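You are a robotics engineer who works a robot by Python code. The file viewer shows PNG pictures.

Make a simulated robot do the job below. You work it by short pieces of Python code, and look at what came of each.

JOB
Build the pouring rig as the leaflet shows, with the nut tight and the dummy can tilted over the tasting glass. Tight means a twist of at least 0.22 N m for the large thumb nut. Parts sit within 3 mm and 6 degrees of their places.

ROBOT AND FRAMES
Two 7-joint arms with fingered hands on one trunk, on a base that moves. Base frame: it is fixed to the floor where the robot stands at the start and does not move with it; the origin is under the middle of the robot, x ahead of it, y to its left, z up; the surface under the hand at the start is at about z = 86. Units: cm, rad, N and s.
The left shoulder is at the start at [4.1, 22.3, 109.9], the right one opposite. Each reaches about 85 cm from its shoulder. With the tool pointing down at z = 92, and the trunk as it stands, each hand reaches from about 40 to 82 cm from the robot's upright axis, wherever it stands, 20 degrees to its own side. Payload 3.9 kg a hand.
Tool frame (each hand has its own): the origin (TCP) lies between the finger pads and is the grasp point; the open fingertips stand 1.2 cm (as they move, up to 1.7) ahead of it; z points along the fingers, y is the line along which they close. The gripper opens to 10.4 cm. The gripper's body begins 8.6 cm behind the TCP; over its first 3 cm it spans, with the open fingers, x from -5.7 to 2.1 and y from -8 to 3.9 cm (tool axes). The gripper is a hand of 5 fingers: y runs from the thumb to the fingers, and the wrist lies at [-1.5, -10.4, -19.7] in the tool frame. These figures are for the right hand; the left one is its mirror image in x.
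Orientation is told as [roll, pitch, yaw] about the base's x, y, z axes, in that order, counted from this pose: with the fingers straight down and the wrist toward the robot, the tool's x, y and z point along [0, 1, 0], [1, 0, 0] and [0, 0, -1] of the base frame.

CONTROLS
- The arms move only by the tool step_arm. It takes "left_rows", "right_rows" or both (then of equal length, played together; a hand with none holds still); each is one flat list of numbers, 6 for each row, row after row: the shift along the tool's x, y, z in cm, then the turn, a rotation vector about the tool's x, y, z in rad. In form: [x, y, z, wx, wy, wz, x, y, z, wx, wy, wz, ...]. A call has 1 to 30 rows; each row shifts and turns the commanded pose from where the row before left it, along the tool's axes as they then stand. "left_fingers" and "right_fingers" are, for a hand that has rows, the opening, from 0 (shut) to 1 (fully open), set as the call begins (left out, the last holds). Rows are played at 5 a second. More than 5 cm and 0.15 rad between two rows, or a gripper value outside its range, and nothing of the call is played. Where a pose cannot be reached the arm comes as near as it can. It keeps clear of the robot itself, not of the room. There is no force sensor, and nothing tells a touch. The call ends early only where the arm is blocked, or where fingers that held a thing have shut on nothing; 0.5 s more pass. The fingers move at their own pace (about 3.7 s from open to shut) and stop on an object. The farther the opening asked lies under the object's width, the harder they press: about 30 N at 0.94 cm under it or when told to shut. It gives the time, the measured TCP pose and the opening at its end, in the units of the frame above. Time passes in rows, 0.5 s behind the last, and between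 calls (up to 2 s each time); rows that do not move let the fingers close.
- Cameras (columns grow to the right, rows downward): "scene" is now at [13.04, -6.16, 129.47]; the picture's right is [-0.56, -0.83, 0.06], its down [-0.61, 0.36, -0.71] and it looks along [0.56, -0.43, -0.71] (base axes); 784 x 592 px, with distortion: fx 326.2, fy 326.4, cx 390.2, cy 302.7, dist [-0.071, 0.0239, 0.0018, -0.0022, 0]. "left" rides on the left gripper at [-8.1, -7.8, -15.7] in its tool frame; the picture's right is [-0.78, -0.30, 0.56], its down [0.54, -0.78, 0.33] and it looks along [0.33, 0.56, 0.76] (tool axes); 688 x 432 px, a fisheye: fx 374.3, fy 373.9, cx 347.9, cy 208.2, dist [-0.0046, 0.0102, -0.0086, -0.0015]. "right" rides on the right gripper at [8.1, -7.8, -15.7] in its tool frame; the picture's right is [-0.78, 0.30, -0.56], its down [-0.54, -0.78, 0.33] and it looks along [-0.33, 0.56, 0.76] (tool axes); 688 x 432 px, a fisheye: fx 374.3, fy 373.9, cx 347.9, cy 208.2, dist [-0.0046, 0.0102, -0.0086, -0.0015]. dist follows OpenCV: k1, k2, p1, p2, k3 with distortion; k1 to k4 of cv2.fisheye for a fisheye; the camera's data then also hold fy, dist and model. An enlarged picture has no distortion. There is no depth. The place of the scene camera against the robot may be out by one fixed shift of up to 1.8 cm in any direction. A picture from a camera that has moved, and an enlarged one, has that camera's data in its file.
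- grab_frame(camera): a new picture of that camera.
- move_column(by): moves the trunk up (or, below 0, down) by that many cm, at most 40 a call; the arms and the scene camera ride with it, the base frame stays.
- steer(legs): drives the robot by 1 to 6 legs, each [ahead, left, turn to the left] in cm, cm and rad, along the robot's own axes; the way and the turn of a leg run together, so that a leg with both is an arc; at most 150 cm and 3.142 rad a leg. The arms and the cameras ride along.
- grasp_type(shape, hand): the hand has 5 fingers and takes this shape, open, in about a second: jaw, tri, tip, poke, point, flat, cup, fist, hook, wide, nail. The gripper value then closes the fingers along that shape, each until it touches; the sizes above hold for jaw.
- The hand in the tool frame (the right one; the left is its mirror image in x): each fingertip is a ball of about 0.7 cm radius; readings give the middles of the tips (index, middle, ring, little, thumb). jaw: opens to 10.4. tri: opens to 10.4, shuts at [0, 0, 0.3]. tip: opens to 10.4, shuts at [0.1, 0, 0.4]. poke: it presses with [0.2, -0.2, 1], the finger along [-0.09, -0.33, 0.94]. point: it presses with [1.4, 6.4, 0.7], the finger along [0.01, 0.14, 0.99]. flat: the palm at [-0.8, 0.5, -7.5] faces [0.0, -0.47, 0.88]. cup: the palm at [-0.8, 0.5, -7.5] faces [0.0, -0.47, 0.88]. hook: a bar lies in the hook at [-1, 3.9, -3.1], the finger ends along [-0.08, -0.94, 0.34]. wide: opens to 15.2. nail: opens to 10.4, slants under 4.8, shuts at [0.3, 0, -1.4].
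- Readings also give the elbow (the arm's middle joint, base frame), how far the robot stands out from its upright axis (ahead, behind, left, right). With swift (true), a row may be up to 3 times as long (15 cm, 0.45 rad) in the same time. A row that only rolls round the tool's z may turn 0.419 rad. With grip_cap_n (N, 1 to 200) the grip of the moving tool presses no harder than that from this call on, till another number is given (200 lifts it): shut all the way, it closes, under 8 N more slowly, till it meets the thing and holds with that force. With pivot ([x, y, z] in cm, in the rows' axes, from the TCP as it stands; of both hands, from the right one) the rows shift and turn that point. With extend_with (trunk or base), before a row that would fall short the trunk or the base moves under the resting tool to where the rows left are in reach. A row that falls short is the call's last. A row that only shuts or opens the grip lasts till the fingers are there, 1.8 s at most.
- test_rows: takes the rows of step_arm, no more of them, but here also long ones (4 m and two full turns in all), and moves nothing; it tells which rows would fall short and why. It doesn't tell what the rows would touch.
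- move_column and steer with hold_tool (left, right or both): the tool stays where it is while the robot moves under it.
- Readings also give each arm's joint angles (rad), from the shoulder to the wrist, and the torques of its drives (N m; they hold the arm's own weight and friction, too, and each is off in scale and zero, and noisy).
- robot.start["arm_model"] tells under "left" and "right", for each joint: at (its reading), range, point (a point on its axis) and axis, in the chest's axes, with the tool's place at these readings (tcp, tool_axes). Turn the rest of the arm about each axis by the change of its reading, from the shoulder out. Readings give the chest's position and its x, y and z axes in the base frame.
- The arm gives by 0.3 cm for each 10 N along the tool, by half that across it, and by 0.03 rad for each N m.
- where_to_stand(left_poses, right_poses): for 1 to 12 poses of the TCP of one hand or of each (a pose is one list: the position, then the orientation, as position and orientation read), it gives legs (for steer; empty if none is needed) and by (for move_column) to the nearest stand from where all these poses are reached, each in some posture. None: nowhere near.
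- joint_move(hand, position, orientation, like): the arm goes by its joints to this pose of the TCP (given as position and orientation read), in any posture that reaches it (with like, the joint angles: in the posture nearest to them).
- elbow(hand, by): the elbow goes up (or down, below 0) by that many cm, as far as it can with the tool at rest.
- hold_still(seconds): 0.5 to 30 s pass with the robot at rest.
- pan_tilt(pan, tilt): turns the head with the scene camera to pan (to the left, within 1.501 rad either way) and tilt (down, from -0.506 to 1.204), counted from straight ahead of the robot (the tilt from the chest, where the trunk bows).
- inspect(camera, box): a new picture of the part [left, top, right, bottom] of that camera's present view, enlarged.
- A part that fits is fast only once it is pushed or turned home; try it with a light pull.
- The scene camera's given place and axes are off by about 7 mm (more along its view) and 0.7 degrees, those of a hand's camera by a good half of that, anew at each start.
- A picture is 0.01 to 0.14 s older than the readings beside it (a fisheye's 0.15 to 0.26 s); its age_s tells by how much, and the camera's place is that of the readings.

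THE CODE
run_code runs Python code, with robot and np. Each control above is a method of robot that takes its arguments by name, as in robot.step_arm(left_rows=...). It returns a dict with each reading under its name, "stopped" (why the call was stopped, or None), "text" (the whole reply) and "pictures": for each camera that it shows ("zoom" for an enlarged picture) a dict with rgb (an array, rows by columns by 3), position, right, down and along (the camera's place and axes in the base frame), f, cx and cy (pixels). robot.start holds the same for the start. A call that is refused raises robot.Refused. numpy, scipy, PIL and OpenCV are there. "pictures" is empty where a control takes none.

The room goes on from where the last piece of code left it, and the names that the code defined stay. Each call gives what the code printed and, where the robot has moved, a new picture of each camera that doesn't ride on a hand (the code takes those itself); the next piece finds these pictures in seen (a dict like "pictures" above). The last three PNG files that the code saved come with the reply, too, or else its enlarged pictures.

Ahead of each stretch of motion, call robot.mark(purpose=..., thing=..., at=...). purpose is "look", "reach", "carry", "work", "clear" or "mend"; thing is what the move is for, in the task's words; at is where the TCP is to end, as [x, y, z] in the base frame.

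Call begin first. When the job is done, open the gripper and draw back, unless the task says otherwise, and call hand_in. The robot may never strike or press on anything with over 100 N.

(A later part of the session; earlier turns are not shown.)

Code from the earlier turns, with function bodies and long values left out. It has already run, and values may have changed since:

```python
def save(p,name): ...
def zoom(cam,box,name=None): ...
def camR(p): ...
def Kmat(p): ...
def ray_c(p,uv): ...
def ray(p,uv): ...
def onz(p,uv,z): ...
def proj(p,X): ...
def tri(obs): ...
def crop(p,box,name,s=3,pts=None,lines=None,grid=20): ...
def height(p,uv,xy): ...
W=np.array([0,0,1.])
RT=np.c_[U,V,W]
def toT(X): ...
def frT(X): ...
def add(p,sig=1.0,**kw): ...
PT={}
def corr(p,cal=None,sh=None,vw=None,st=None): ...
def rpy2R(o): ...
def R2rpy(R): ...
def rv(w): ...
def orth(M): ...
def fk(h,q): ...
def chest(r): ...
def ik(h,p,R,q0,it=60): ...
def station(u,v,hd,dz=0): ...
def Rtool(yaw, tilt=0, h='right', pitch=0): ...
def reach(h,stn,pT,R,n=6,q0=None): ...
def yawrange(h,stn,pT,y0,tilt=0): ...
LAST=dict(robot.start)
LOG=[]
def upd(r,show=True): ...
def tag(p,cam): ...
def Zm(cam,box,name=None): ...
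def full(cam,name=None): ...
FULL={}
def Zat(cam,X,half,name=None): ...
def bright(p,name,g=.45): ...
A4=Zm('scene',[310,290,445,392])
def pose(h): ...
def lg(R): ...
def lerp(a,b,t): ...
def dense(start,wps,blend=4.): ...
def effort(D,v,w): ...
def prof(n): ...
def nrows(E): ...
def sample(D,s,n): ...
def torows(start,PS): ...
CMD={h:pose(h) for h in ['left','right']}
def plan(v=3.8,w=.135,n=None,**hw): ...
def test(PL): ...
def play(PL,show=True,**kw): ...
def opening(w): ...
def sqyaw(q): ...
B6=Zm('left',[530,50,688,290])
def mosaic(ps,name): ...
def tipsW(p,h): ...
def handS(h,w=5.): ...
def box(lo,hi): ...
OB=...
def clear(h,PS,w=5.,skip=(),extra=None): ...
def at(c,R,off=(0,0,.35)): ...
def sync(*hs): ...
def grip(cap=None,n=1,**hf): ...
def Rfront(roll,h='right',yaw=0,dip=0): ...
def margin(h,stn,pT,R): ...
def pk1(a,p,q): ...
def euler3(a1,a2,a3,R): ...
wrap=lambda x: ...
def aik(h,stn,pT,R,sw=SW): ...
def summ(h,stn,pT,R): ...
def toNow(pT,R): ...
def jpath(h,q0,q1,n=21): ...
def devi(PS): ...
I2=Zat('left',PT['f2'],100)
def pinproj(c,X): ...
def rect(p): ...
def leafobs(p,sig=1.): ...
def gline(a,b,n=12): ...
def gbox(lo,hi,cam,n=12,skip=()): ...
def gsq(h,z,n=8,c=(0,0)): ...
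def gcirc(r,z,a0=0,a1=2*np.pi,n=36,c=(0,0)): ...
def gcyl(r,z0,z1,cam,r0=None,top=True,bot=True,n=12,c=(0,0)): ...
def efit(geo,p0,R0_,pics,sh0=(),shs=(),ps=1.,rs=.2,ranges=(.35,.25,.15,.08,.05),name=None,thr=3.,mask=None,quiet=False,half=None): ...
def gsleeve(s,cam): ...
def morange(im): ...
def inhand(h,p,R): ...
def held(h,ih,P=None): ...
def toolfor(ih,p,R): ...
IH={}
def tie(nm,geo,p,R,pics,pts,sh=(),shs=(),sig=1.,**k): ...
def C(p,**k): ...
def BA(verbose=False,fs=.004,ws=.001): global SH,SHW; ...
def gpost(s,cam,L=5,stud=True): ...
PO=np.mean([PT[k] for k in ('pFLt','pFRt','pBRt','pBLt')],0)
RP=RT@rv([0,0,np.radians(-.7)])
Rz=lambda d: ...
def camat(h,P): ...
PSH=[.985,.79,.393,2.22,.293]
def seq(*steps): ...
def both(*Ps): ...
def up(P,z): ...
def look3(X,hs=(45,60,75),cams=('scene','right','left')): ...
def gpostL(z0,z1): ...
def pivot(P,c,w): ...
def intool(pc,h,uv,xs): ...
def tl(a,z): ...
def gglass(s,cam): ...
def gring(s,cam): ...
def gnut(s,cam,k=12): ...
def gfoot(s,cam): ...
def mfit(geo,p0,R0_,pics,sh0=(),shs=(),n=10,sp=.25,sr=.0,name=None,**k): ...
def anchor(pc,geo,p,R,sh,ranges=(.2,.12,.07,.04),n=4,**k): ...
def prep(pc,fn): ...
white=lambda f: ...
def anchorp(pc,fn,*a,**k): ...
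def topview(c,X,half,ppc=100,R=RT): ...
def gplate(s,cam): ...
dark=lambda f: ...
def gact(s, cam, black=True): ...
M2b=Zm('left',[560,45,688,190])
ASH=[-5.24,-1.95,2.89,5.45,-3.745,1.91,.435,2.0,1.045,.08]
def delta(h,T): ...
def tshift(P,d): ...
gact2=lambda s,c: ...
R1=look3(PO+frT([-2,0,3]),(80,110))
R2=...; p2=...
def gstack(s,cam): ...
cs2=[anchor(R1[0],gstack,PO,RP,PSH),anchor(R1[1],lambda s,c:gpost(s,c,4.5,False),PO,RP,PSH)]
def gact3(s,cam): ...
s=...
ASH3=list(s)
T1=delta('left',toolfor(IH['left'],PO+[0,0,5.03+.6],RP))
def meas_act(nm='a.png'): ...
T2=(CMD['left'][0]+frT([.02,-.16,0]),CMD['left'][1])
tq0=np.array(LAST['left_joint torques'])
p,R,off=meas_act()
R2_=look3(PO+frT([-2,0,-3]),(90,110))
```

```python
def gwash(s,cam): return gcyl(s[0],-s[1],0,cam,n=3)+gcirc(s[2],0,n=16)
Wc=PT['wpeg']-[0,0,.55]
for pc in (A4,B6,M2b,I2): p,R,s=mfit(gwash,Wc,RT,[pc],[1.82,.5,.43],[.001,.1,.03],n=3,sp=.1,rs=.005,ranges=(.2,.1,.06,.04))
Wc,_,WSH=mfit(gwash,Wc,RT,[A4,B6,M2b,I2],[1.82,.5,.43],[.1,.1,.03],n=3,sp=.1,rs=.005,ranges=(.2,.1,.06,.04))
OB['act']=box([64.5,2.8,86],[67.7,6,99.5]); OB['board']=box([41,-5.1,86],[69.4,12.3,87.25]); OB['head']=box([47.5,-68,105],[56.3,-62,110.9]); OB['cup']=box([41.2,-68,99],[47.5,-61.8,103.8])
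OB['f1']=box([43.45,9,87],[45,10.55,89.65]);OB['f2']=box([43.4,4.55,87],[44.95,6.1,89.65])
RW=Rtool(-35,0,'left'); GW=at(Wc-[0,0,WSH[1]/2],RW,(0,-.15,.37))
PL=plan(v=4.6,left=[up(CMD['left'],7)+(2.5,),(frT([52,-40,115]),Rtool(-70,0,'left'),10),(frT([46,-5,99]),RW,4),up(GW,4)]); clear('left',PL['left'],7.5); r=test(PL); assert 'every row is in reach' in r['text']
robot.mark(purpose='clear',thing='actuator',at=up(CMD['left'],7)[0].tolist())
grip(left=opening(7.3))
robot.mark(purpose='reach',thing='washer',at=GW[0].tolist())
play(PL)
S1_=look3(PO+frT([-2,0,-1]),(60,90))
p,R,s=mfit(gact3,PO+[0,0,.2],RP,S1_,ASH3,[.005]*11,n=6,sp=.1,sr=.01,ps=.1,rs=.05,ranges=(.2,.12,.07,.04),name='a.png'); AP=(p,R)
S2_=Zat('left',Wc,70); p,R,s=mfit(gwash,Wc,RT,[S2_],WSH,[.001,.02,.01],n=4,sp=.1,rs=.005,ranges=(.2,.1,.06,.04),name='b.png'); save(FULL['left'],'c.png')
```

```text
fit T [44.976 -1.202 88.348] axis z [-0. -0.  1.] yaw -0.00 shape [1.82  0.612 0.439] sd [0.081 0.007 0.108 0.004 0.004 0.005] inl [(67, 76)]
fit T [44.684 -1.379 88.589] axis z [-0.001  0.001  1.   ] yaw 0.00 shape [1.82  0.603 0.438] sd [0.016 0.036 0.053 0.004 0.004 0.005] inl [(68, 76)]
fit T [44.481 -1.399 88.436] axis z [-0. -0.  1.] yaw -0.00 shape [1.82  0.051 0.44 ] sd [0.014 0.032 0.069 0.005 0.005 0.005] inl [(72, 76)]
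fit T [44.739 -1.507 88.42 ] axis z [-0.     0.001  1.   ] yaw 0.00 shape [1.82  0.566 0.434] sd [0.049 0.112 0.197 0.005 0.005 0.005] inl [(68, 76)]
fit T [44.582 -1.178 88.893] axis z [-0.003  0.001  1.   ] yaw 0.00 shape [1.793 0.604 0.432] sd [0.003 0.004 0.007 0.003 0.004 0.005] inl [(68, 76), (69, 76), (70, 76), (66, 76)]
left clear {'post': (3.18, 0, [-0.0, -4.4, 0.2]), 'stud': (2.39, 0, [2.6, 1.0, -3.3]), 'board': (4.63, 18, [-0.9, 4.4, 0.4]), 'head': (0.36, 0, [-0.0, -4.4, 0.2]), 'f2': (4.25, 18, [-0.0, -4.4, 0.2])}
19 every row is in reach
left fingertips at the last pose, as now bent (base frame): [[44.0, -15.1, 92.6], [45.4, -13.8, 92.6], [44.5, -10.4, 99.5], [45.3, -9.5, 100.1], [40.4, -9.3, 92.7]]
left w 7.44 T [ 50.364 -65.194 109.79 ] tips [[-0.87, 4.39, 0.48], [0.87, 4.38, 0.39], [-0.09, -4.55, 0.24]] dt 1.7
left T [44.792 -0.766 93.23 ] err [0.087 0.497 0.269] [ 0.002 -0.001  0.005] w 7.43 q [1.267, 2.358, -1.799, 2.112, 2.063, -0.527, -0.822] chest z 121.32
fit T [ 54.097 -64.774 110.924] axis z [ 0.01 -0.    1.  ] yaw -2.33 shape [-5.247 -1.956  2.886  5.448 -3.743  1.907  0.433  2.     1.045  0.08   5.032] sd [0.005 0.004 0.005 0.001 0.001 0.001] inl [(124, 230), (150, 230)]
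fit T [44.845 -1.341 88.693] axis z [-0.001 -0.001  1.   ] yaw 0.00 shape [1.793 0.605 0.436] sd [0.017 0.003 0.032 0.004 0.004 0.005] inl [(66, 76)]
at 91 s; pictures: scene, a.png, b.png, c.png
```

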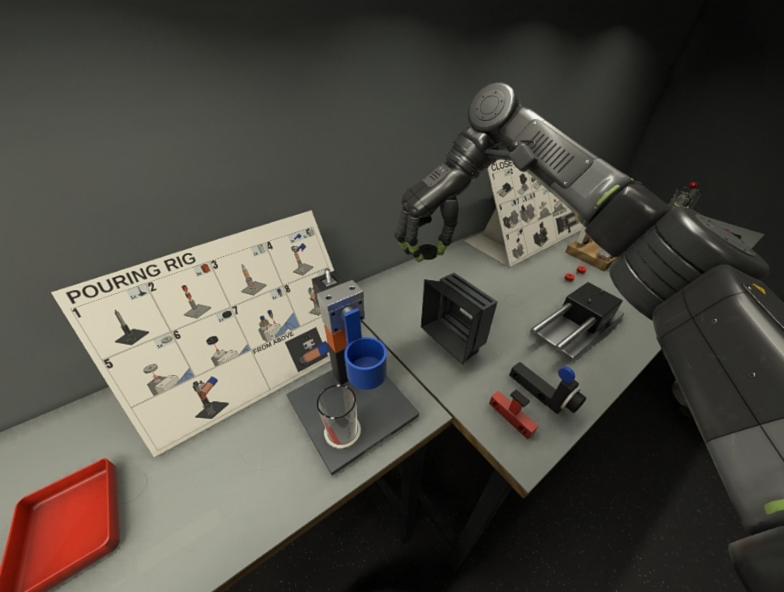

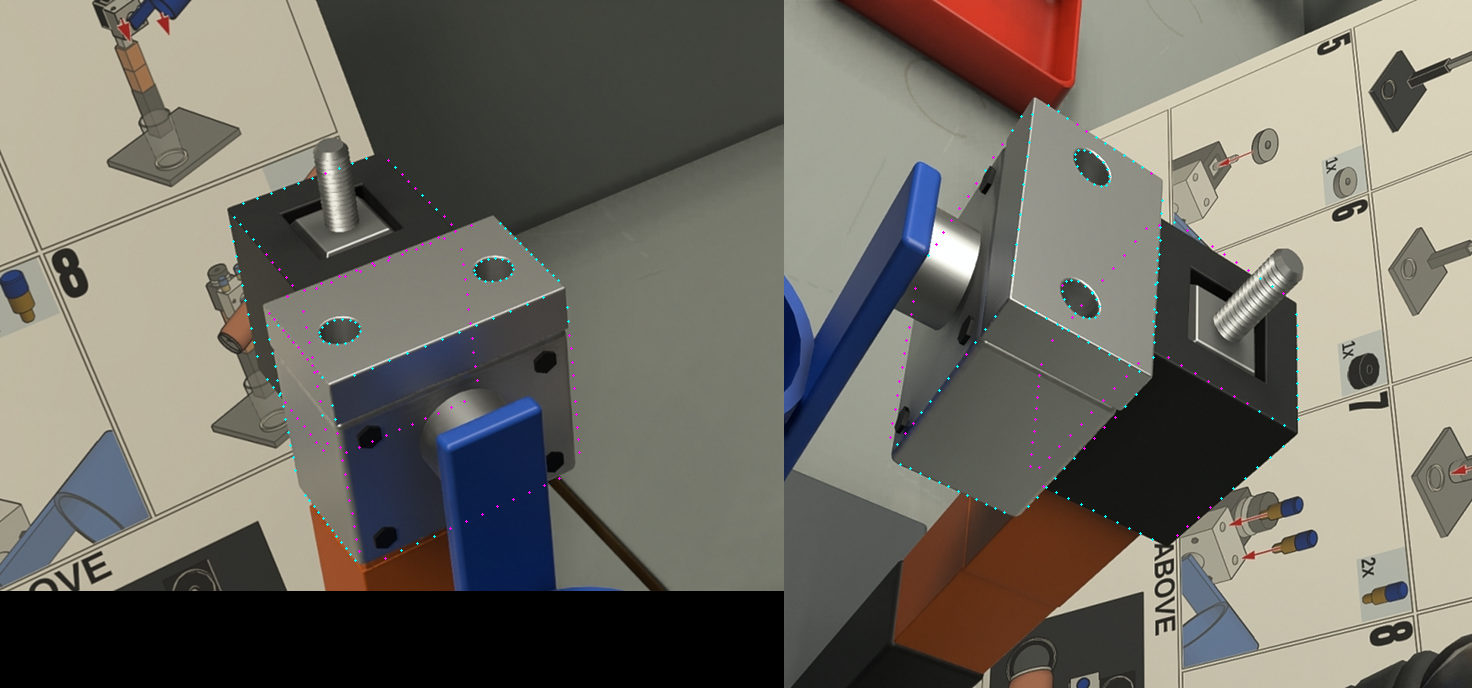

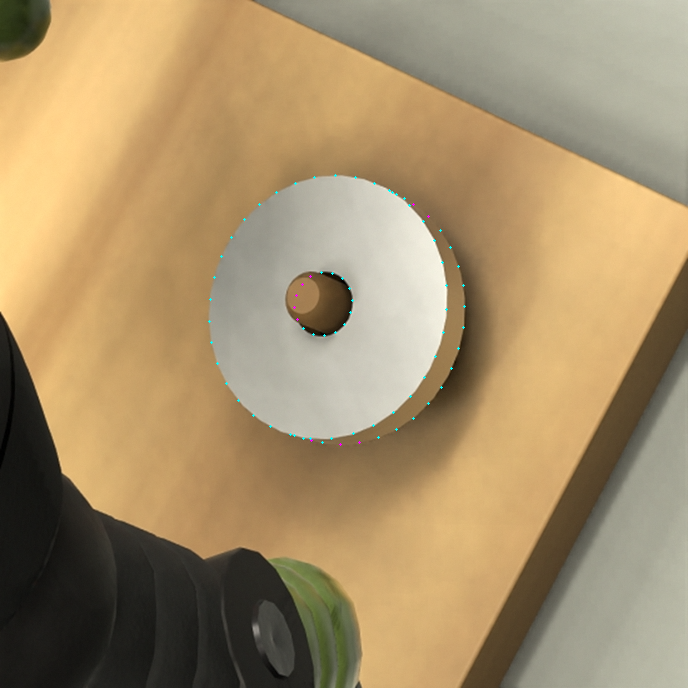

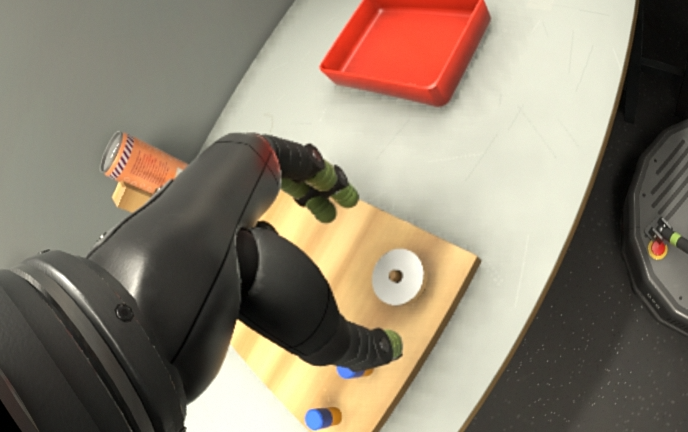

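```python
AP1=S1_; Wc=p; GW=at(Wc-[0,0,.3],RW,(0,-.12,.36)); T=delta('left',GW)
play(plan(v=1.4,left=[up(T,2)+(.5,),T]),left_fingers=opening(5.4))
S3_=Zat('left',Wc,70); p,R,s=mfit(gwash,Wc,RT,[S3_],WSH,[.001,.02,.01],n=4,sp=.1,rs=.005,ranges=(.2,.1,.06,.04),name='b.png'); print(inhand('left',p,R)[0])
```

```text
left T [44.957 -1.757 88.66 ] err [0.1   0.151 0.176] [-0.001 -0.     0.002] w 5.4 q [1.299, 2.267, -1.957, 2.08, 2.011, -0.396, -0.836] chest z 121.32
fit T [44.787 -1.342 88.855] axis z [-0.001  0.001  1.   ] yaw 0.00 shape [1.793 0.607 0.44 ] sd [0.024 0.004 0.036 0.004 0.004 0.005] inl [(52, 76)]
[ 0.241 -0.377 -0.196]
at 93 s; pictures: scene, b.png
```

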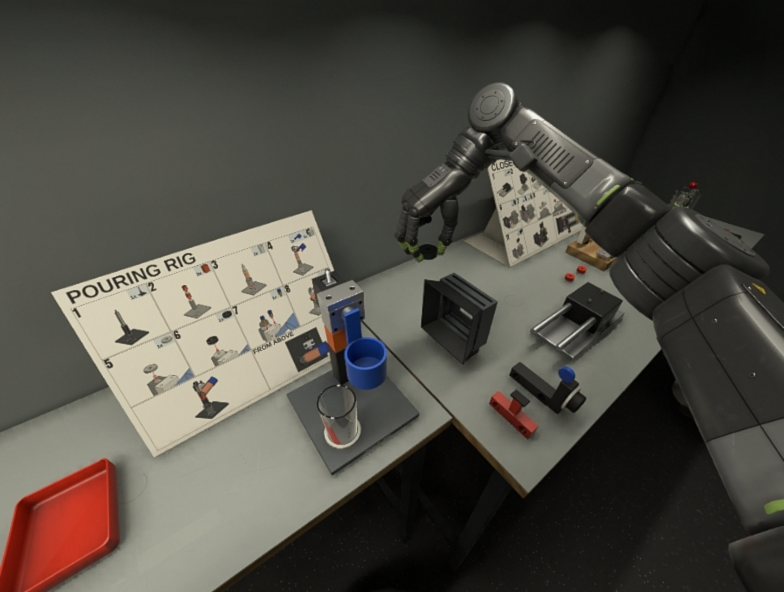

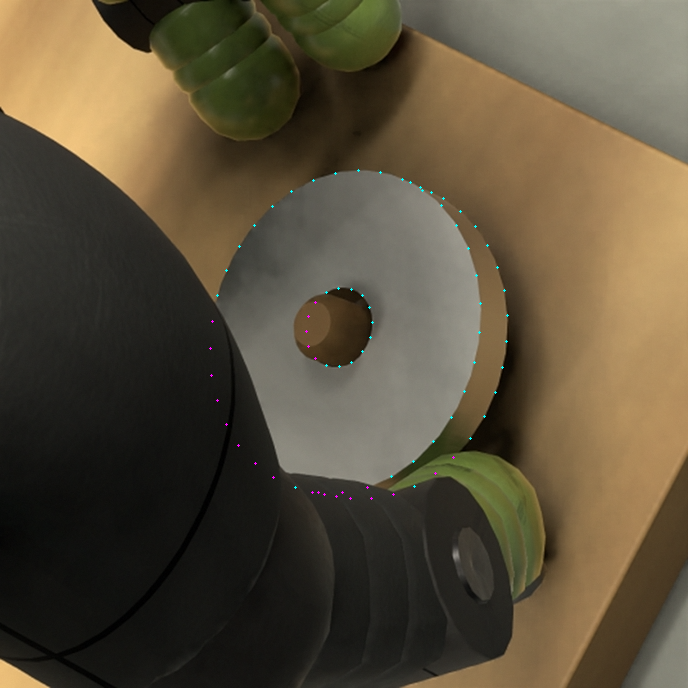

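```python
Pn=tshift(CMD['left'],[.22,-.24,-.2])
play({'left':[Pn]*7},left_fingers=0,grip_cap_n=8)
S4_=Zat('left',Wc,70); p,R,s=mfit(gwash,p,RT,[S4_],WSH,[.001,.02,.01],n=4,sp=.1,rs=.05,ranges=(.2,.1,.06,.04),name='a.png'); IH['left']=inhand('left',p,R); print(IH['left'][0],LAST['left_fingertips'])
assert 2.3<LAST['left_grip_width']<3.7 and abs(IH['left'][0][2])<.3
HW=toolfor(IH['left'],PO+[0,0,2.22+.6+.9],RT@Rz(-50))
PL=seq(dict(left=[up(CMD['left'],1.8)],v=.9),dict(left=[up(CMD['left'],9)+(4,),(frT([52,-35,115]),Rtool(-65,0,'left'),10),up(HW,1.5)+(1.5,),HW],v=4.2))
clear('left',PL['left'],3.6); r=test(PL)
```

```text
left T [44.826 -1.532 88.76 ] err [0.038 0.056 0.077] [-0.     0.001  0.002] w 2.49 q [1.309, 2.278, -1.957, 2.073, 2.021, -0.414, -0.853] chest z 121.32
fit T [44.624 -1.258 88.817] axis z [-0.  0.  1.] yaw 0.00 shape [1.793 0.608 0.439] sd [0.03  0.004 0.045 0.006 0.006 0.05 ] inl [(53, 76)]
[ 0.108 -0.324 -0.057] [[-0.92, 1.29, 0.47], [0.82, 1.66, 0.47], [2.55, -0.72, -5.51], [3.63, -0.78, -6.22], [-0.02, -2.99, 0.3]]
left clear {'table': (2.27, 0, [0.9, 2.5, 0.4]), 'post': (2.79, 23, [-0.0, -2.5, 0.2]), 'stud': (1.4, 23, [-0.0, -2.5, 0.2]), 'board': (0.68, 0, [0.9, 2.5, 0.4]), 'head': (2.34, 23, [0.9, 2.5, 0.4]), 'f2': (3.75, 0, [-0.1, -2.9, -0.9])}
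24 every row is in reach
left fingertips at the last pose, as now bent (base frame): [[34.9, -77.8, 113.9], [36.5, -78.5, 114.0], [38.6, -76.4, 119.9], [39.7, -76.5, 120.6], [36.5, -73.8, 114.1]]
at 95 s; pictures: scene, a.png
```

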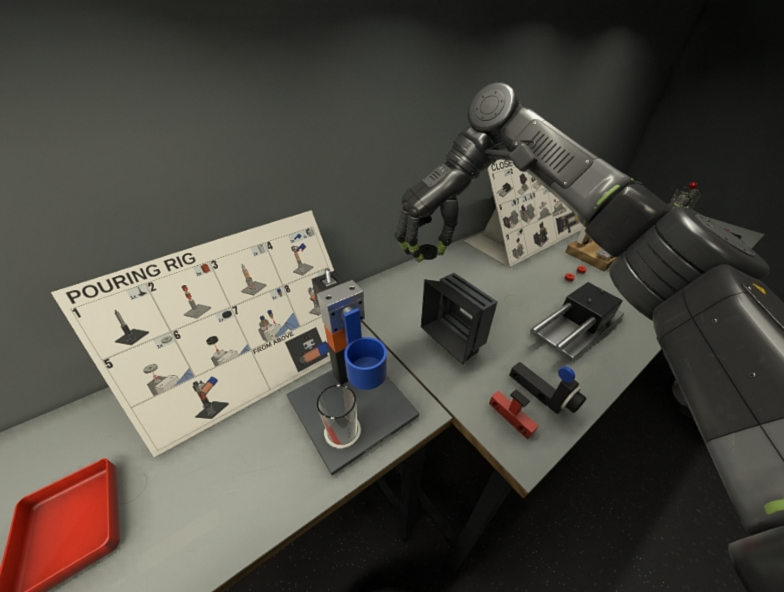

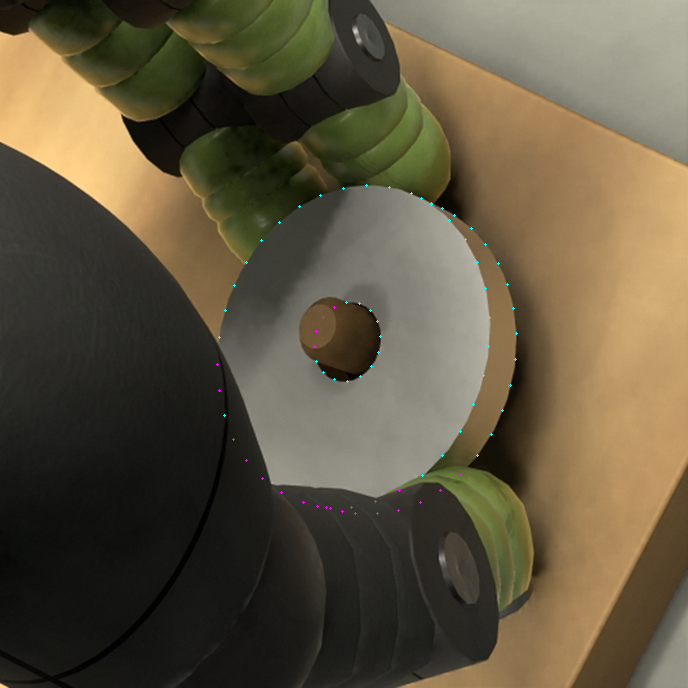

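```python
robot.mark(purpose='carry',thing='washer',at=(PO+[0,0,1]).tolist())
play(plan(v=.9,left=[up(CMD['left'],2.2)]))
def fitwash(nm=None):
    pc=Zat('left',held('left',IH['left'])[0],70); p,R,s=mfit(gwash,*held('left',IH['left']),[pc],WSH,[.001,.02,.01],n=6,sp=.12,sr=.02,rs=.08,ranges=(.2,.1,.06,.04),name=nm); IH['left']=inhand('left',p,R); print(IH['left'][0]); return p,R
p,R=fitwash('a.png')
assert R[2,2]>.995 and abs(IH['left'][0][2])<.35
def Rlevel(R,yaw):
    z=R[:,2]; Q=rv(np.cross(z,W)); return Rz(yaw)@Q@R
HW=toolfor(IH['left'],PO+[0,0,2.22+.6+.8],Rlevel(R,-50))
play(plan(left=[up(CMD['left'],7)+(4,),(frT([52,-35,115]),Rtool(-65,0,'left'),10),up(HW,1.5)+(1.5,),HW],v=4.2))
p,R=fitwash('a.png')
U1=look3(PO+[0,0,2],(40,60,75)); mosaic(U1[:2],'b.png')
```

```text
STOPPED stopped in row 4 (left hand): the held thing left the tool; the commanded pose is now the measured one
left T [44.597 -1.406 90.91 ] err [-0.191  0.183  0.027] [-0.     0.001  0.002] w 0.83 q [1.286, 2.318, -1.883, 2.101, 2.033, -0.464, -0.834] chest z 121.32
t: 95.8
left_position: [42.8, -12.61, 90.91]
left_orientation: [-0.003, 0.001, -0.869]
left_grip_width: 0.83
left_shape: tri
left_fingertips: [[-0.89, 0.64, 0.42], [0.95, 0.92, 0.35], [2.56, -0.72, -5.62], [3.63, -0.78, -6.22], [0.04, -1.74, 0.29]]
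left_joint angles: [1.286, 2.318, -1.883, 2.101, 2.033, -0.464, -0.834]
left_joint torques: [-3.96, 5.38, 6.43, -0.84, 0.35, 0.73, -0.08]
left_elbow: [13.69, 6.03, 126.72]
right_position: [29.13, -92.4, 111.09]
right_orientation: [-0.003, 0.004, 0.968]
right_grip_width: 2.24
right_shape: tri
right_fingertips: [[0.91, 1.64, 0.46], [-0.88, 1.69, 0.36], [-2.5, -0.39, -6.59], [-3.7, -0.53, -6.99], [-0.1, -2.39, 0.36]]
right_joint angles: [1.587, 0.527, -1.183, 0.93, 1.946, -1.656, -1.169]
right_joint torques: [19.73, -0.24, 5.19, 1.66, 0.7, 0.36, 0.04]
right_elbow: [-2.33, -90.43, 122.25]
left joints allow a turn about the tool's z of: [2.967, -0.175]
trunk travel left (down, up): [-32.8, 6.3]
robot x, y, heading: [-2.06, -42.38, -0.693]
stands out: [63.5, 35.0, 60.9, 44.3]
chest position: [-4.28, -40.87, 121.32]
chest axes: [[0.7703, -0.6375, -0.0155], [0.6376, 0.7704, -0.0011], [0.0126, -0.0091, 0.9999]]
head pan, tilt: [-0.201, 0.702]
stopped in row 4 (left hand): the held thing left the tool; the commanded pose is now the measured one
Traceback (most recent call last):
  File "code71", line 3, in <module>
    play(plan(v=.9,left=[up(CMD['left'],2.2)]))
    ~~~~^^^^^^^^^^^^^^^^^^^^^^^^^^^^^^^^^^^^^^^
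  File "code17", line 53, in play
    raise RuntimeError('move fell short')
RuntimeError: move fell short
at 96 s; pictures: scene
```

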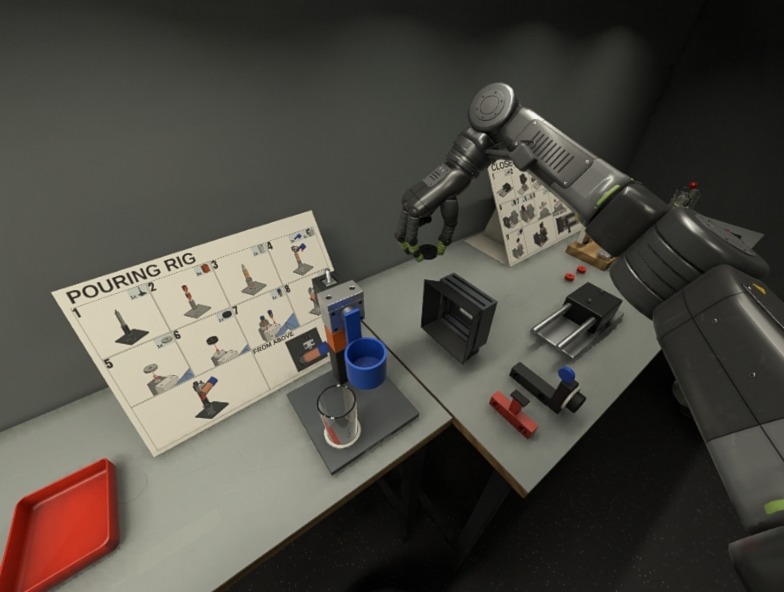

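```python
S5_=Zat('left',Wc,90,'a.png'); save(FULL['left'],'b.png')
for l in LOG[-4:]: print(l['t'],l['left_fingertips'],l['left_joint torques'],l['left_grip_width'])
```

```text
91.1 [[-0.87, 4.39, 0.48], [0.7, 4.4, 0.37], [2.55, -0.72, -5.51], [3.71, -0.92, -6.14], [-0.09, -4.55, 0.24]] [-4.4, 4.79, 6.45, -1.06, 0.37, 0.72, -0.05] 7.43
92.6 [[-0.78, 3.44, 0.41], [0.82, 3.44, 0.37], [2.55, -0.72, -5.51], [3.63, -0.78, -6.22], [-0.01, -3.6, 0.32]] [-4.16, 4.66, 6.4, -0.49, 0.31, 0.67, -0.03] 5.4
94.6 [[-0.92, 1.29, 0.47], [0.82, 1.66, 0.47], [2.55, -0.72, -5.51], [3.63, -0.78, -6.22], [-0.02, -2.99, 0.3]] [-3.72, 4.5, 6.05, -0.75, 0.23, 0.67, -0.06] 2.49
95.8 [[-0.89, 0.64, 0.42], [0.95, 0.92, 0.35], [2.56, -0.72, -5.62], [3.63, -0.78, -6.22], [0.04, -1.74, 0.29]] [-3.96, 5.38, 6.43, -0.84, 0.35, 0.73, -0.08] 0.83
at 96 s; pictures: a.png, b.png
```

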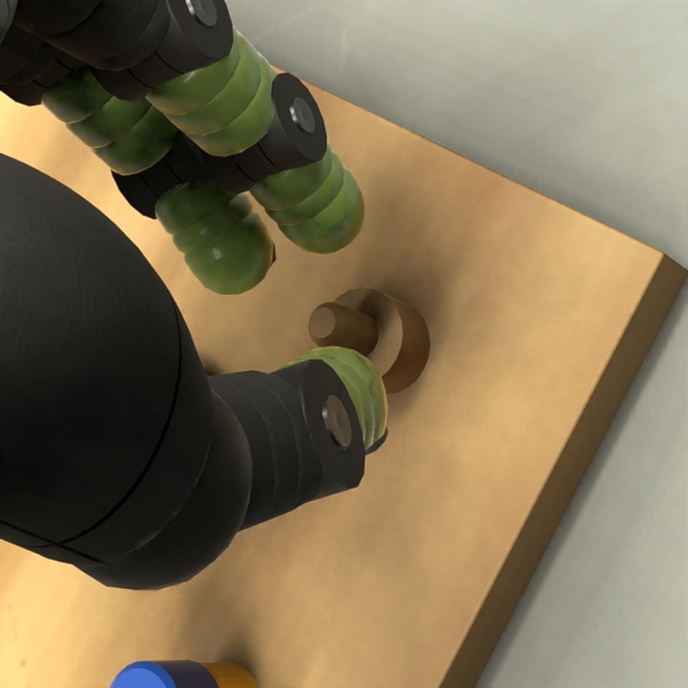

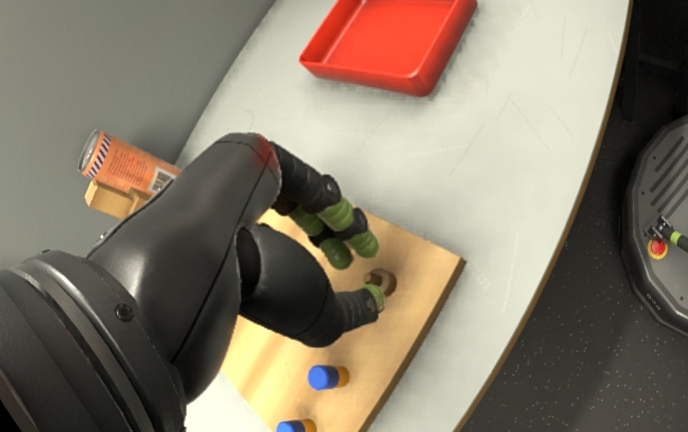

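```python
robot.mark(purpose='mend',thing='washer',at=LAST['left_position'])
r=upd(robot.pan_tilt(pan=0.95,tilt=0.85),False)
V1=Zat('scene',Wc+frT([4,2,0]),110,'a.png'); V2=Zat('left',Wc,110,'b.png'); print(r['left_fingertips'],r['left_grip_width'])
```

```text
[[-0.78, 0.34, 0.38], [0.81, 0.3, 0.46], [2.52, -0.61, -6.3], [3.7, -0.61, -6.8], [-0.02, -0.53, 0.33]] 0.01
at 98 s; pictures: scene, a.png, b.png
```

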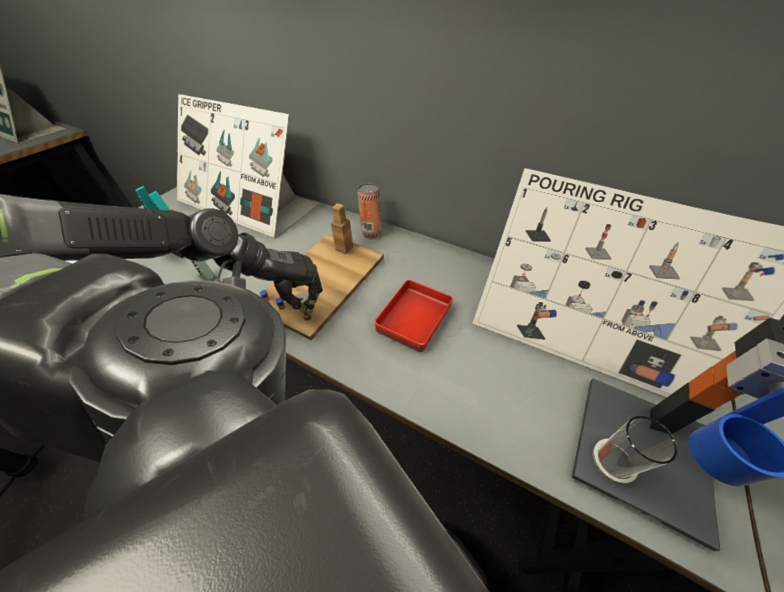

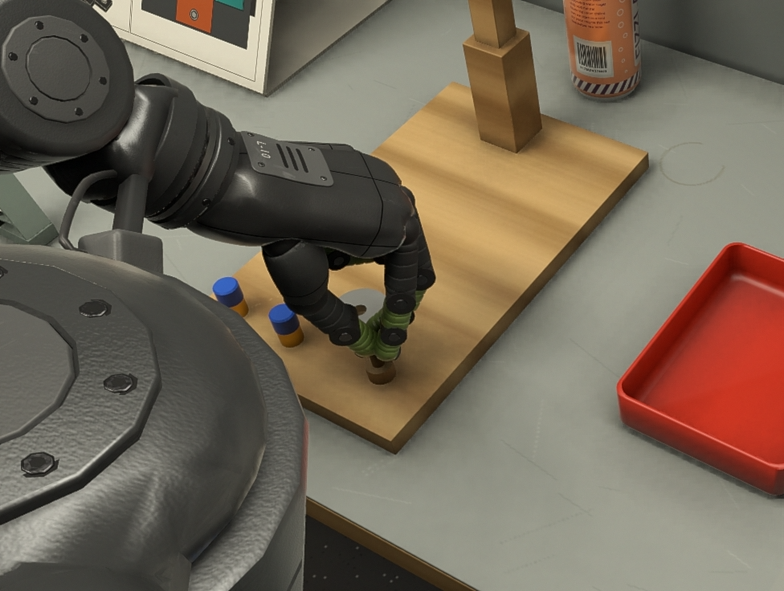

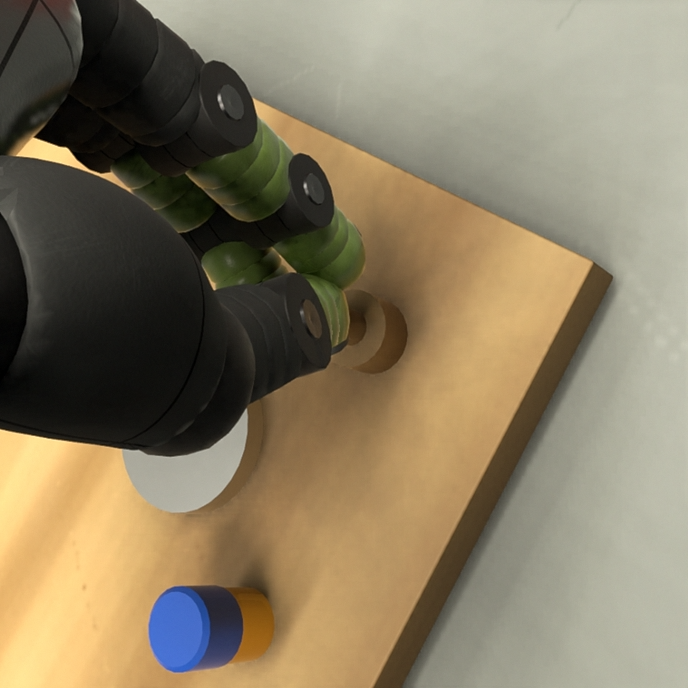

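```python
w0=onz(C(V2),(185,440),87.85); print(toT(w0),toT(onz(C(V1),(358,310),87.85)))
Wc2,_,_=mfit(gwash,w0,RT,[V2],WSH,[.001,.02,.01],n=6,sp=.15,ps=.1,rs=.003,ranges=(.2,.1,.06,.04),name='a.png')
def gfit(s,cam): return gcyl(s[0],-s[1],-.1,cam,top=False,n=6)+gcirc(s[2],0,n=24)+gcyl(s[3],-s[4],-s[1]-.3,cam,top=False,n=4)
FSH=[.75,1.25,.63,.68,2.4]
for pc,k in ((V2,'f2'),(A4,'f2'),(A4,'f1'),(B6,'f1')): mfit(gfit,PT[k],RT,[pc],FSH,[.05,.2,.05,.05,.2],n=4,sp=.1,ps=.1,rs=.003,ranges=(.15,.1,.06,.04),name='b.png')
print(toT(onz(C(V2),(594,262),87.25)),toT(PT['bFR']))
s=chest(LAST)
for y in (-50,-35,-20,0): print(y,summ('left',s,toT(Wc2),Rtool(y,0,'left')))
```

```text
[47.284  2.864 87.85 ] [47.384  2.805 87.85 ]
fit T [47.469  2.659 87.933] axis z [-0.  0.  1.] yaw 0.00 shape [1.793 0.606 0.435] sd [0.039 0.022 0.059 0.003 0.003 0.003] inl [(33, 76)]
fit T [44.122  5.186 89.611] axis z [ 0.    -0.001  1.   ] yaw 0.00 shape [0.735 1.098 0.74  0.684 2.285] sd [0.048 0.038 0.078 0.003 0.003 0.003] inl [(80, 80)]
fit T [44.201  5.328 89.673] axis z [0. 0. 1.] yaw -0.00 shape [0.733 1.239 0.658 0.677 2.444] sd [0.06  0.011 0.079 0.003 0.003 0.003] inl [(76, 80)]
fit T [44.263  9.822 89.555] axis z [ 0.    -0.001  1.   ] yaw 0.00 shape [0.73  1.112 0.743 0.679 2.307] sd [0.06  0.019 0.078 0.003 0.003 0.003] inl [(80, 80)]
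fit T [44.322  9.772 89.607] axis z [-0. -0.  1.] yaw -0.00 shape [0.734 1.358 0.667 0.695 2.528] sd [0.029 0.021 0.093 0.003 0.003 0.003] inl [(76, 80)]
[41.026 -4.696 87.25 ] [41.055 -4.606 87.227]
-50 {'N-': (30, 70), 'N+': (30, 70), 'F-': (70, 170), 'F+': (70, 170)}
-35 {'N-': (20, 70), 'N+': (20, 70), 'F-': (80, 170), 'F+': (80, 170)}
-20 {'N-': (10, 70), 'N+': (10, 70), 'F-': (90, 170), 'F+': (90, 170)}
0 {'N-': (10, 70), 'N+': (10, 40), 'F-': (90, 160), 'F+': (90, 170)}
at 98 s; pictures: a.png, b.png
```

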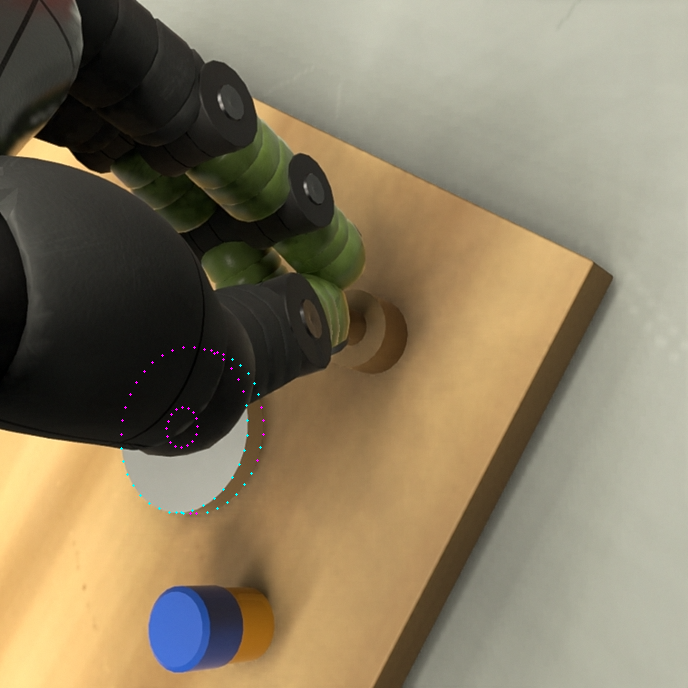

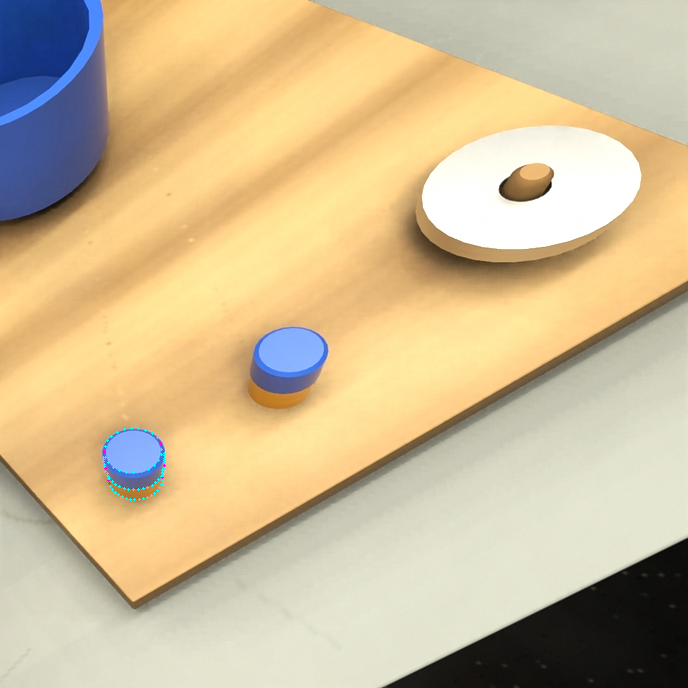

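```python
sync('left'); RW=Rtool(-90,0,'left')
PL=plan(left=[(Wc2+[0,0,4.6],RW)]); r=test(plan(left=[(Wc2+[0,0,4.6],RW,.1),(Wc2+[0,0,-.8],RW)])); assert 'every row is in reach' in r['text']
robot.mark(purpose='mend',thing='washer',at=Wc2.tolist())
play(PL,left_fingers=opening(7))
r=upd(robot.grasp_type(shape='nail',hand='left'),False); print(r['left_fingertips'],r['left_grip_width'])
V3=Zat('left',Wc2,70); Wc2,_,_=mfit(gwash,Wc2,RT,[V3],WSH,[.001,.02,.01],n=4,sp=.15,rs=.003,ranges=(.2,.1,.06,.04))
PL=plan(v=.5,left=[(Wc2+frT([.3,0,2.4]),RW)],n=9)
play(PL,left_fingers=4.6/10.4); print(LAST['left_fingertips'])
V4=Zat('left',pose('left')[0],90,'a.png'); V5=Zat('scene',pose('left')[0],45,'b.png')
Wc2,_,_=mfit(gwash,Wc2,RT,[V4],WSH,[.001,.02,.01],n=4,sp=.15,rs=.003,ranges=(.2,.1,.06,.04)); print(inhand('left',Wc2,RT)[0])
```

```text
10 every row is in reach
left fingertips at the last pose, as now bent (base frame): [[45.7, -9.5, 86.7], [47.3, -9.9, 86.7], [49.1, -9.4, 93.4], [50.3, -9.8, 93.9], [46.7, -8.8, 86.8]]
left T [47.497  2.771 92.43 ] err [ 0.028  0.111 -0.103] [ 0.003 -0.005 -0.004] w 7.19 q [1.546, 2.039, -1.838, 1.593, 2.246, -1.335, -1.773] chest z 121.36
[[0.04, 5.83, 0.16], [0.86, -0.31, -4.57], [2.47, -0.67, -5.49], [3.61, -0.9, -6.16], [-0.04, -5.82, 0.13]] 9.13
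fit T [47.484  2.742 87.885] axis z [-0.  0.  1.] yaw 0.00 shape [1.793 0.613 0.438] sd [0.012 0.012 0.031 0.003 0.003 0.003] inl [(60, 76)]
left T [47.85   2.687 90.28 ] err [ 0.066 -0.055 -0.005] [-0.001 -0.001 -0.   ] w 4.69 q [1.557, 2.004, -1.915, 1.553, 2.267, -1.288, -1.815] chest z 121.36
[[-0.06, 3.04, -1.43], [0.81, -0.48, -4.71], [2.47, -0.67, -5.49], [3.71, -0.82, -6.17], [-0.12, -3.12, -1.49]]
fit T [47.558  2.723 87.771] axis z [-0.  0.  1.] yaw 0.00 shape [1.793 0.613 0.439] sd [0.013 0.014 0.032 0.003 0.003 0.003] inl [(59, 76)]
[-0.294 -0.039  2.509]
at 105 s; pictures: scene, a.png, b.png
```

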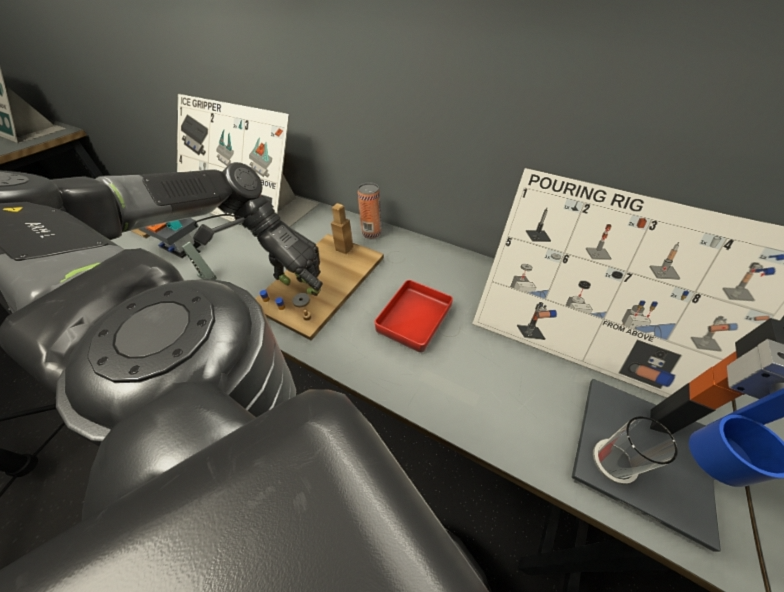

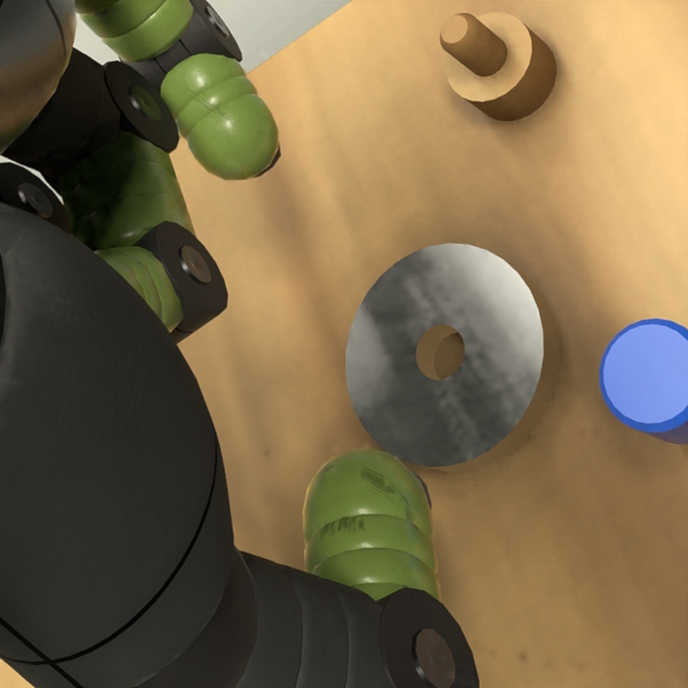

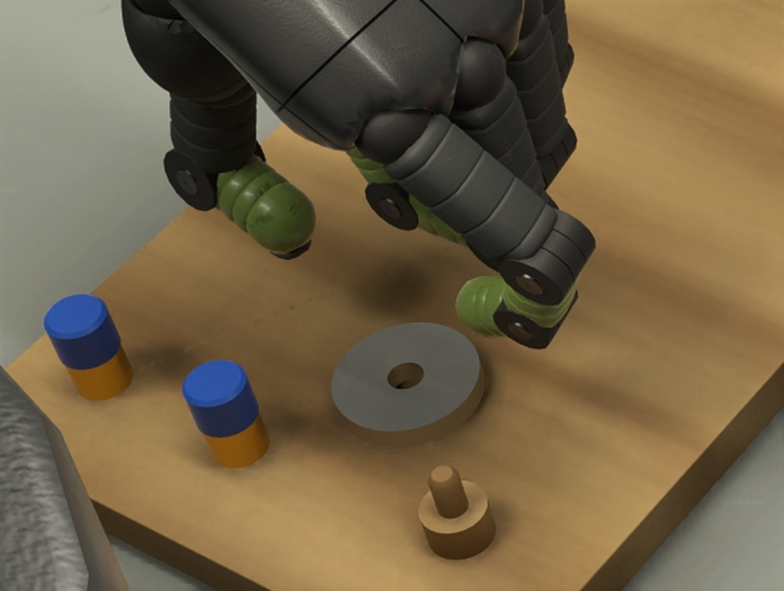

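```python
tq0=np.array(LAST['left_joint torques'])
T=tshift(CMD['left'],[-.17,0,3.72])
play(plan(v=1.2,left=[up(T,2)+(.5,),T])); print(LAST['left_fingertips'],np.array(LAST['left_joint torques'])-tq0)
V6=Zat('left',Wc2,80); V7=Zat('scene',Wc2,35,'b.png')
p,R,_=mfit(gwash,Wc2,RT,[V6],WSH,[.001,.02,.01],n=4,sp=.15,rs=.003,ranges=(.2,.1,.06,.04),name='a.png'); print(inhand('left',p,RT)[0])
```

```text
left T [47.548  2.773 86.81 ] err [-0.066  0.032  0.245] [ 0.002 -0.003 -0.   ] w 4.66 q [1.578, 1.965, -2.047, 1.515, 2.304, -1.201, -1.895] chest z 121.51
[[-0.06, 3.04, -1.43], [0.81, -0.48, -4.71], [2.47, -0.67, -5.49], [3.71, -0.82, -6.17], [-0.12, -3.12, -1.49]] [-0.95 -0.59 -2.75 -0.25 -0.33  0.1  -0.09]
fit T [47.477  2.848 87.721] axis z [-0.001 -0.002  1.   ] yaw -0.00 shape [1.793 0.6   0.442] sd [0.011 0.012 0.022 0.003 0.003 0.003] inl [(63, 76)]
[-0.068 -0.077 -0.911]
at 106 s; pictures: scene, b.png, a.png
```

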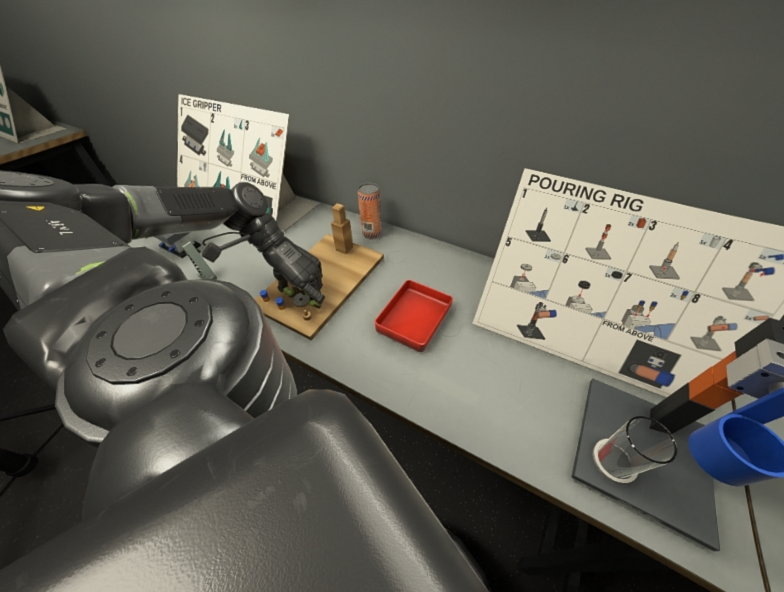

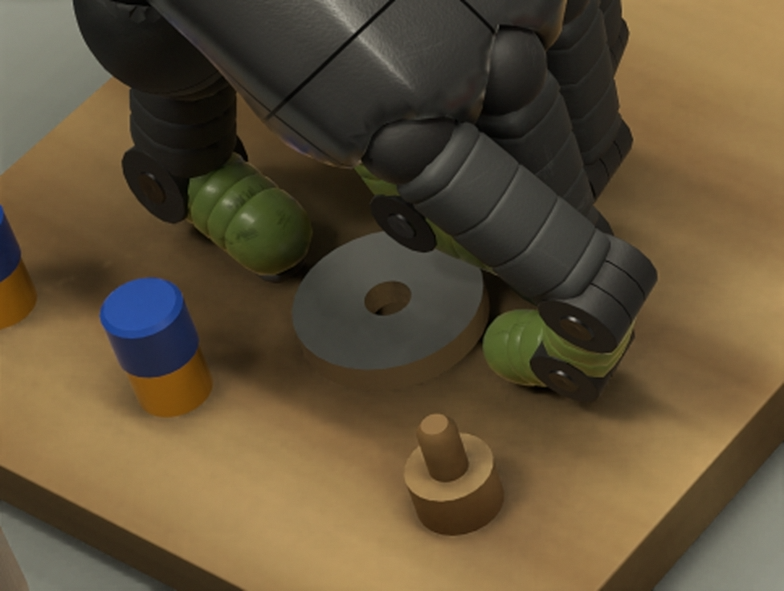

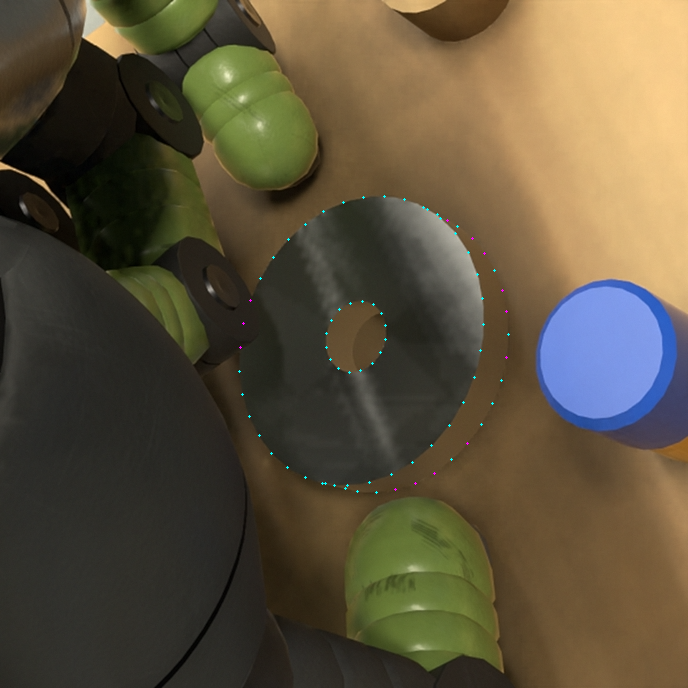

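```python
green=lambda f:((f[...,1]-f[...,0])/(f[...,1]+8)+.02)/.12
def gball(d):
    def g(s,cam):
        v=cam/np.linalg.norm(cam); e1=np.array(d,float); e1-=v*(v@e1); e1/=np.linalg.norm(e1); e2=np.cross(v,e1); a=np.linspace(-1.5,1.5,30)[:,None]
        return [np.c_[s[0]*(np.cos(a)*e1+np.sin(a)*e2),-np.sin(a)*e1+np.cos(a)*e2]]
    return g
c7=anchor(V7,gwash,p,RT,WSH); a,A=pose('left')
for nm,u6,u7,d in (('thumb',(420,570),(268,230),[0,.8,.6]),('index',(262,135),(522,347),[0,-.8,.6])):
    X,e=tri([(C(V6),u6),(c7,u7)]); print(nm,A.T@(X-a),e)
    X,_,s=mfit(gball(d),X,A,[prep(V6,green),prep(c7,green)],[.7],[.1],n=3,sp=.05,rs=.001,ranges=(.15,.1,.05),thr=10); print(A.T@(X-a),s)
```

```text
fit T [47.469  2.833 87.754] axis z [-0.    -0.001  1.   ] yaw -0.00 shape [1.793 0.604 0.432] sd [0.024 0.031 0.04  0.002 0.002 0.002] inl [(63, 76)]
thumb [ 0.066 -3.094 -1.114] [0.031 0.031]
fit T [47.544  5.82  88.126] axis z [ 0.003  0.002 -1.   ] yaw -0.01 shape [0.688] sd [0.005 0.008 0.009 0.001 0.001 0.001] inl [(27, 30), (18, 30)]
[-0.001 -3.049 -1.31 ] [0.688]
index [ 0.093  3.112 -1.115] [0.052 0.052]
fit T [47.593 -0.165 87.958] axis z [ 0.003  0.002 -1.   ] yaw -0.01 shape [0.57] sd [0.005 0.009 0.007 0.001 0.001 0.001] inl [(17, 30), (26, 30)]
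[ 0.049  2.936 -1.154] [0.57]
at 106 s; pictures: none, as the robot has not moved
```

```python
grip(5,left=0)
IH['left']=inhand('left',p,RT); p,R=fitwash(); V8=Zat('scene',Wc2,35)
assert LAST['left_grip_width']>2.3
play(plan(v=.8,left=[up(CMD['left'],2.0)])); print(LAST['left_fingertips'])
p,R=fitwash('a.png'); V9=Zat('scene',p,35); mosaic([V8,V9],'b.png')
```

```text
left w 2.93 T [47.602  2.725 86.72 ] tips [[-0.22, 2.11, -1.42], [0.84, -0.38, -5.24], [-0.18, -2.23, -1.52]] dt 1.7
Traceback (most recent call last):
  File "code78", line 3, in <module>
    IH['left']=inhand('left',p,RT); p,R=fitwash(); V8=Zat('scene',Wc2,35)
                                        ^^^^^^^
NameError: name 'fitwash' is not defined
at 108 s; pictures: scene
```

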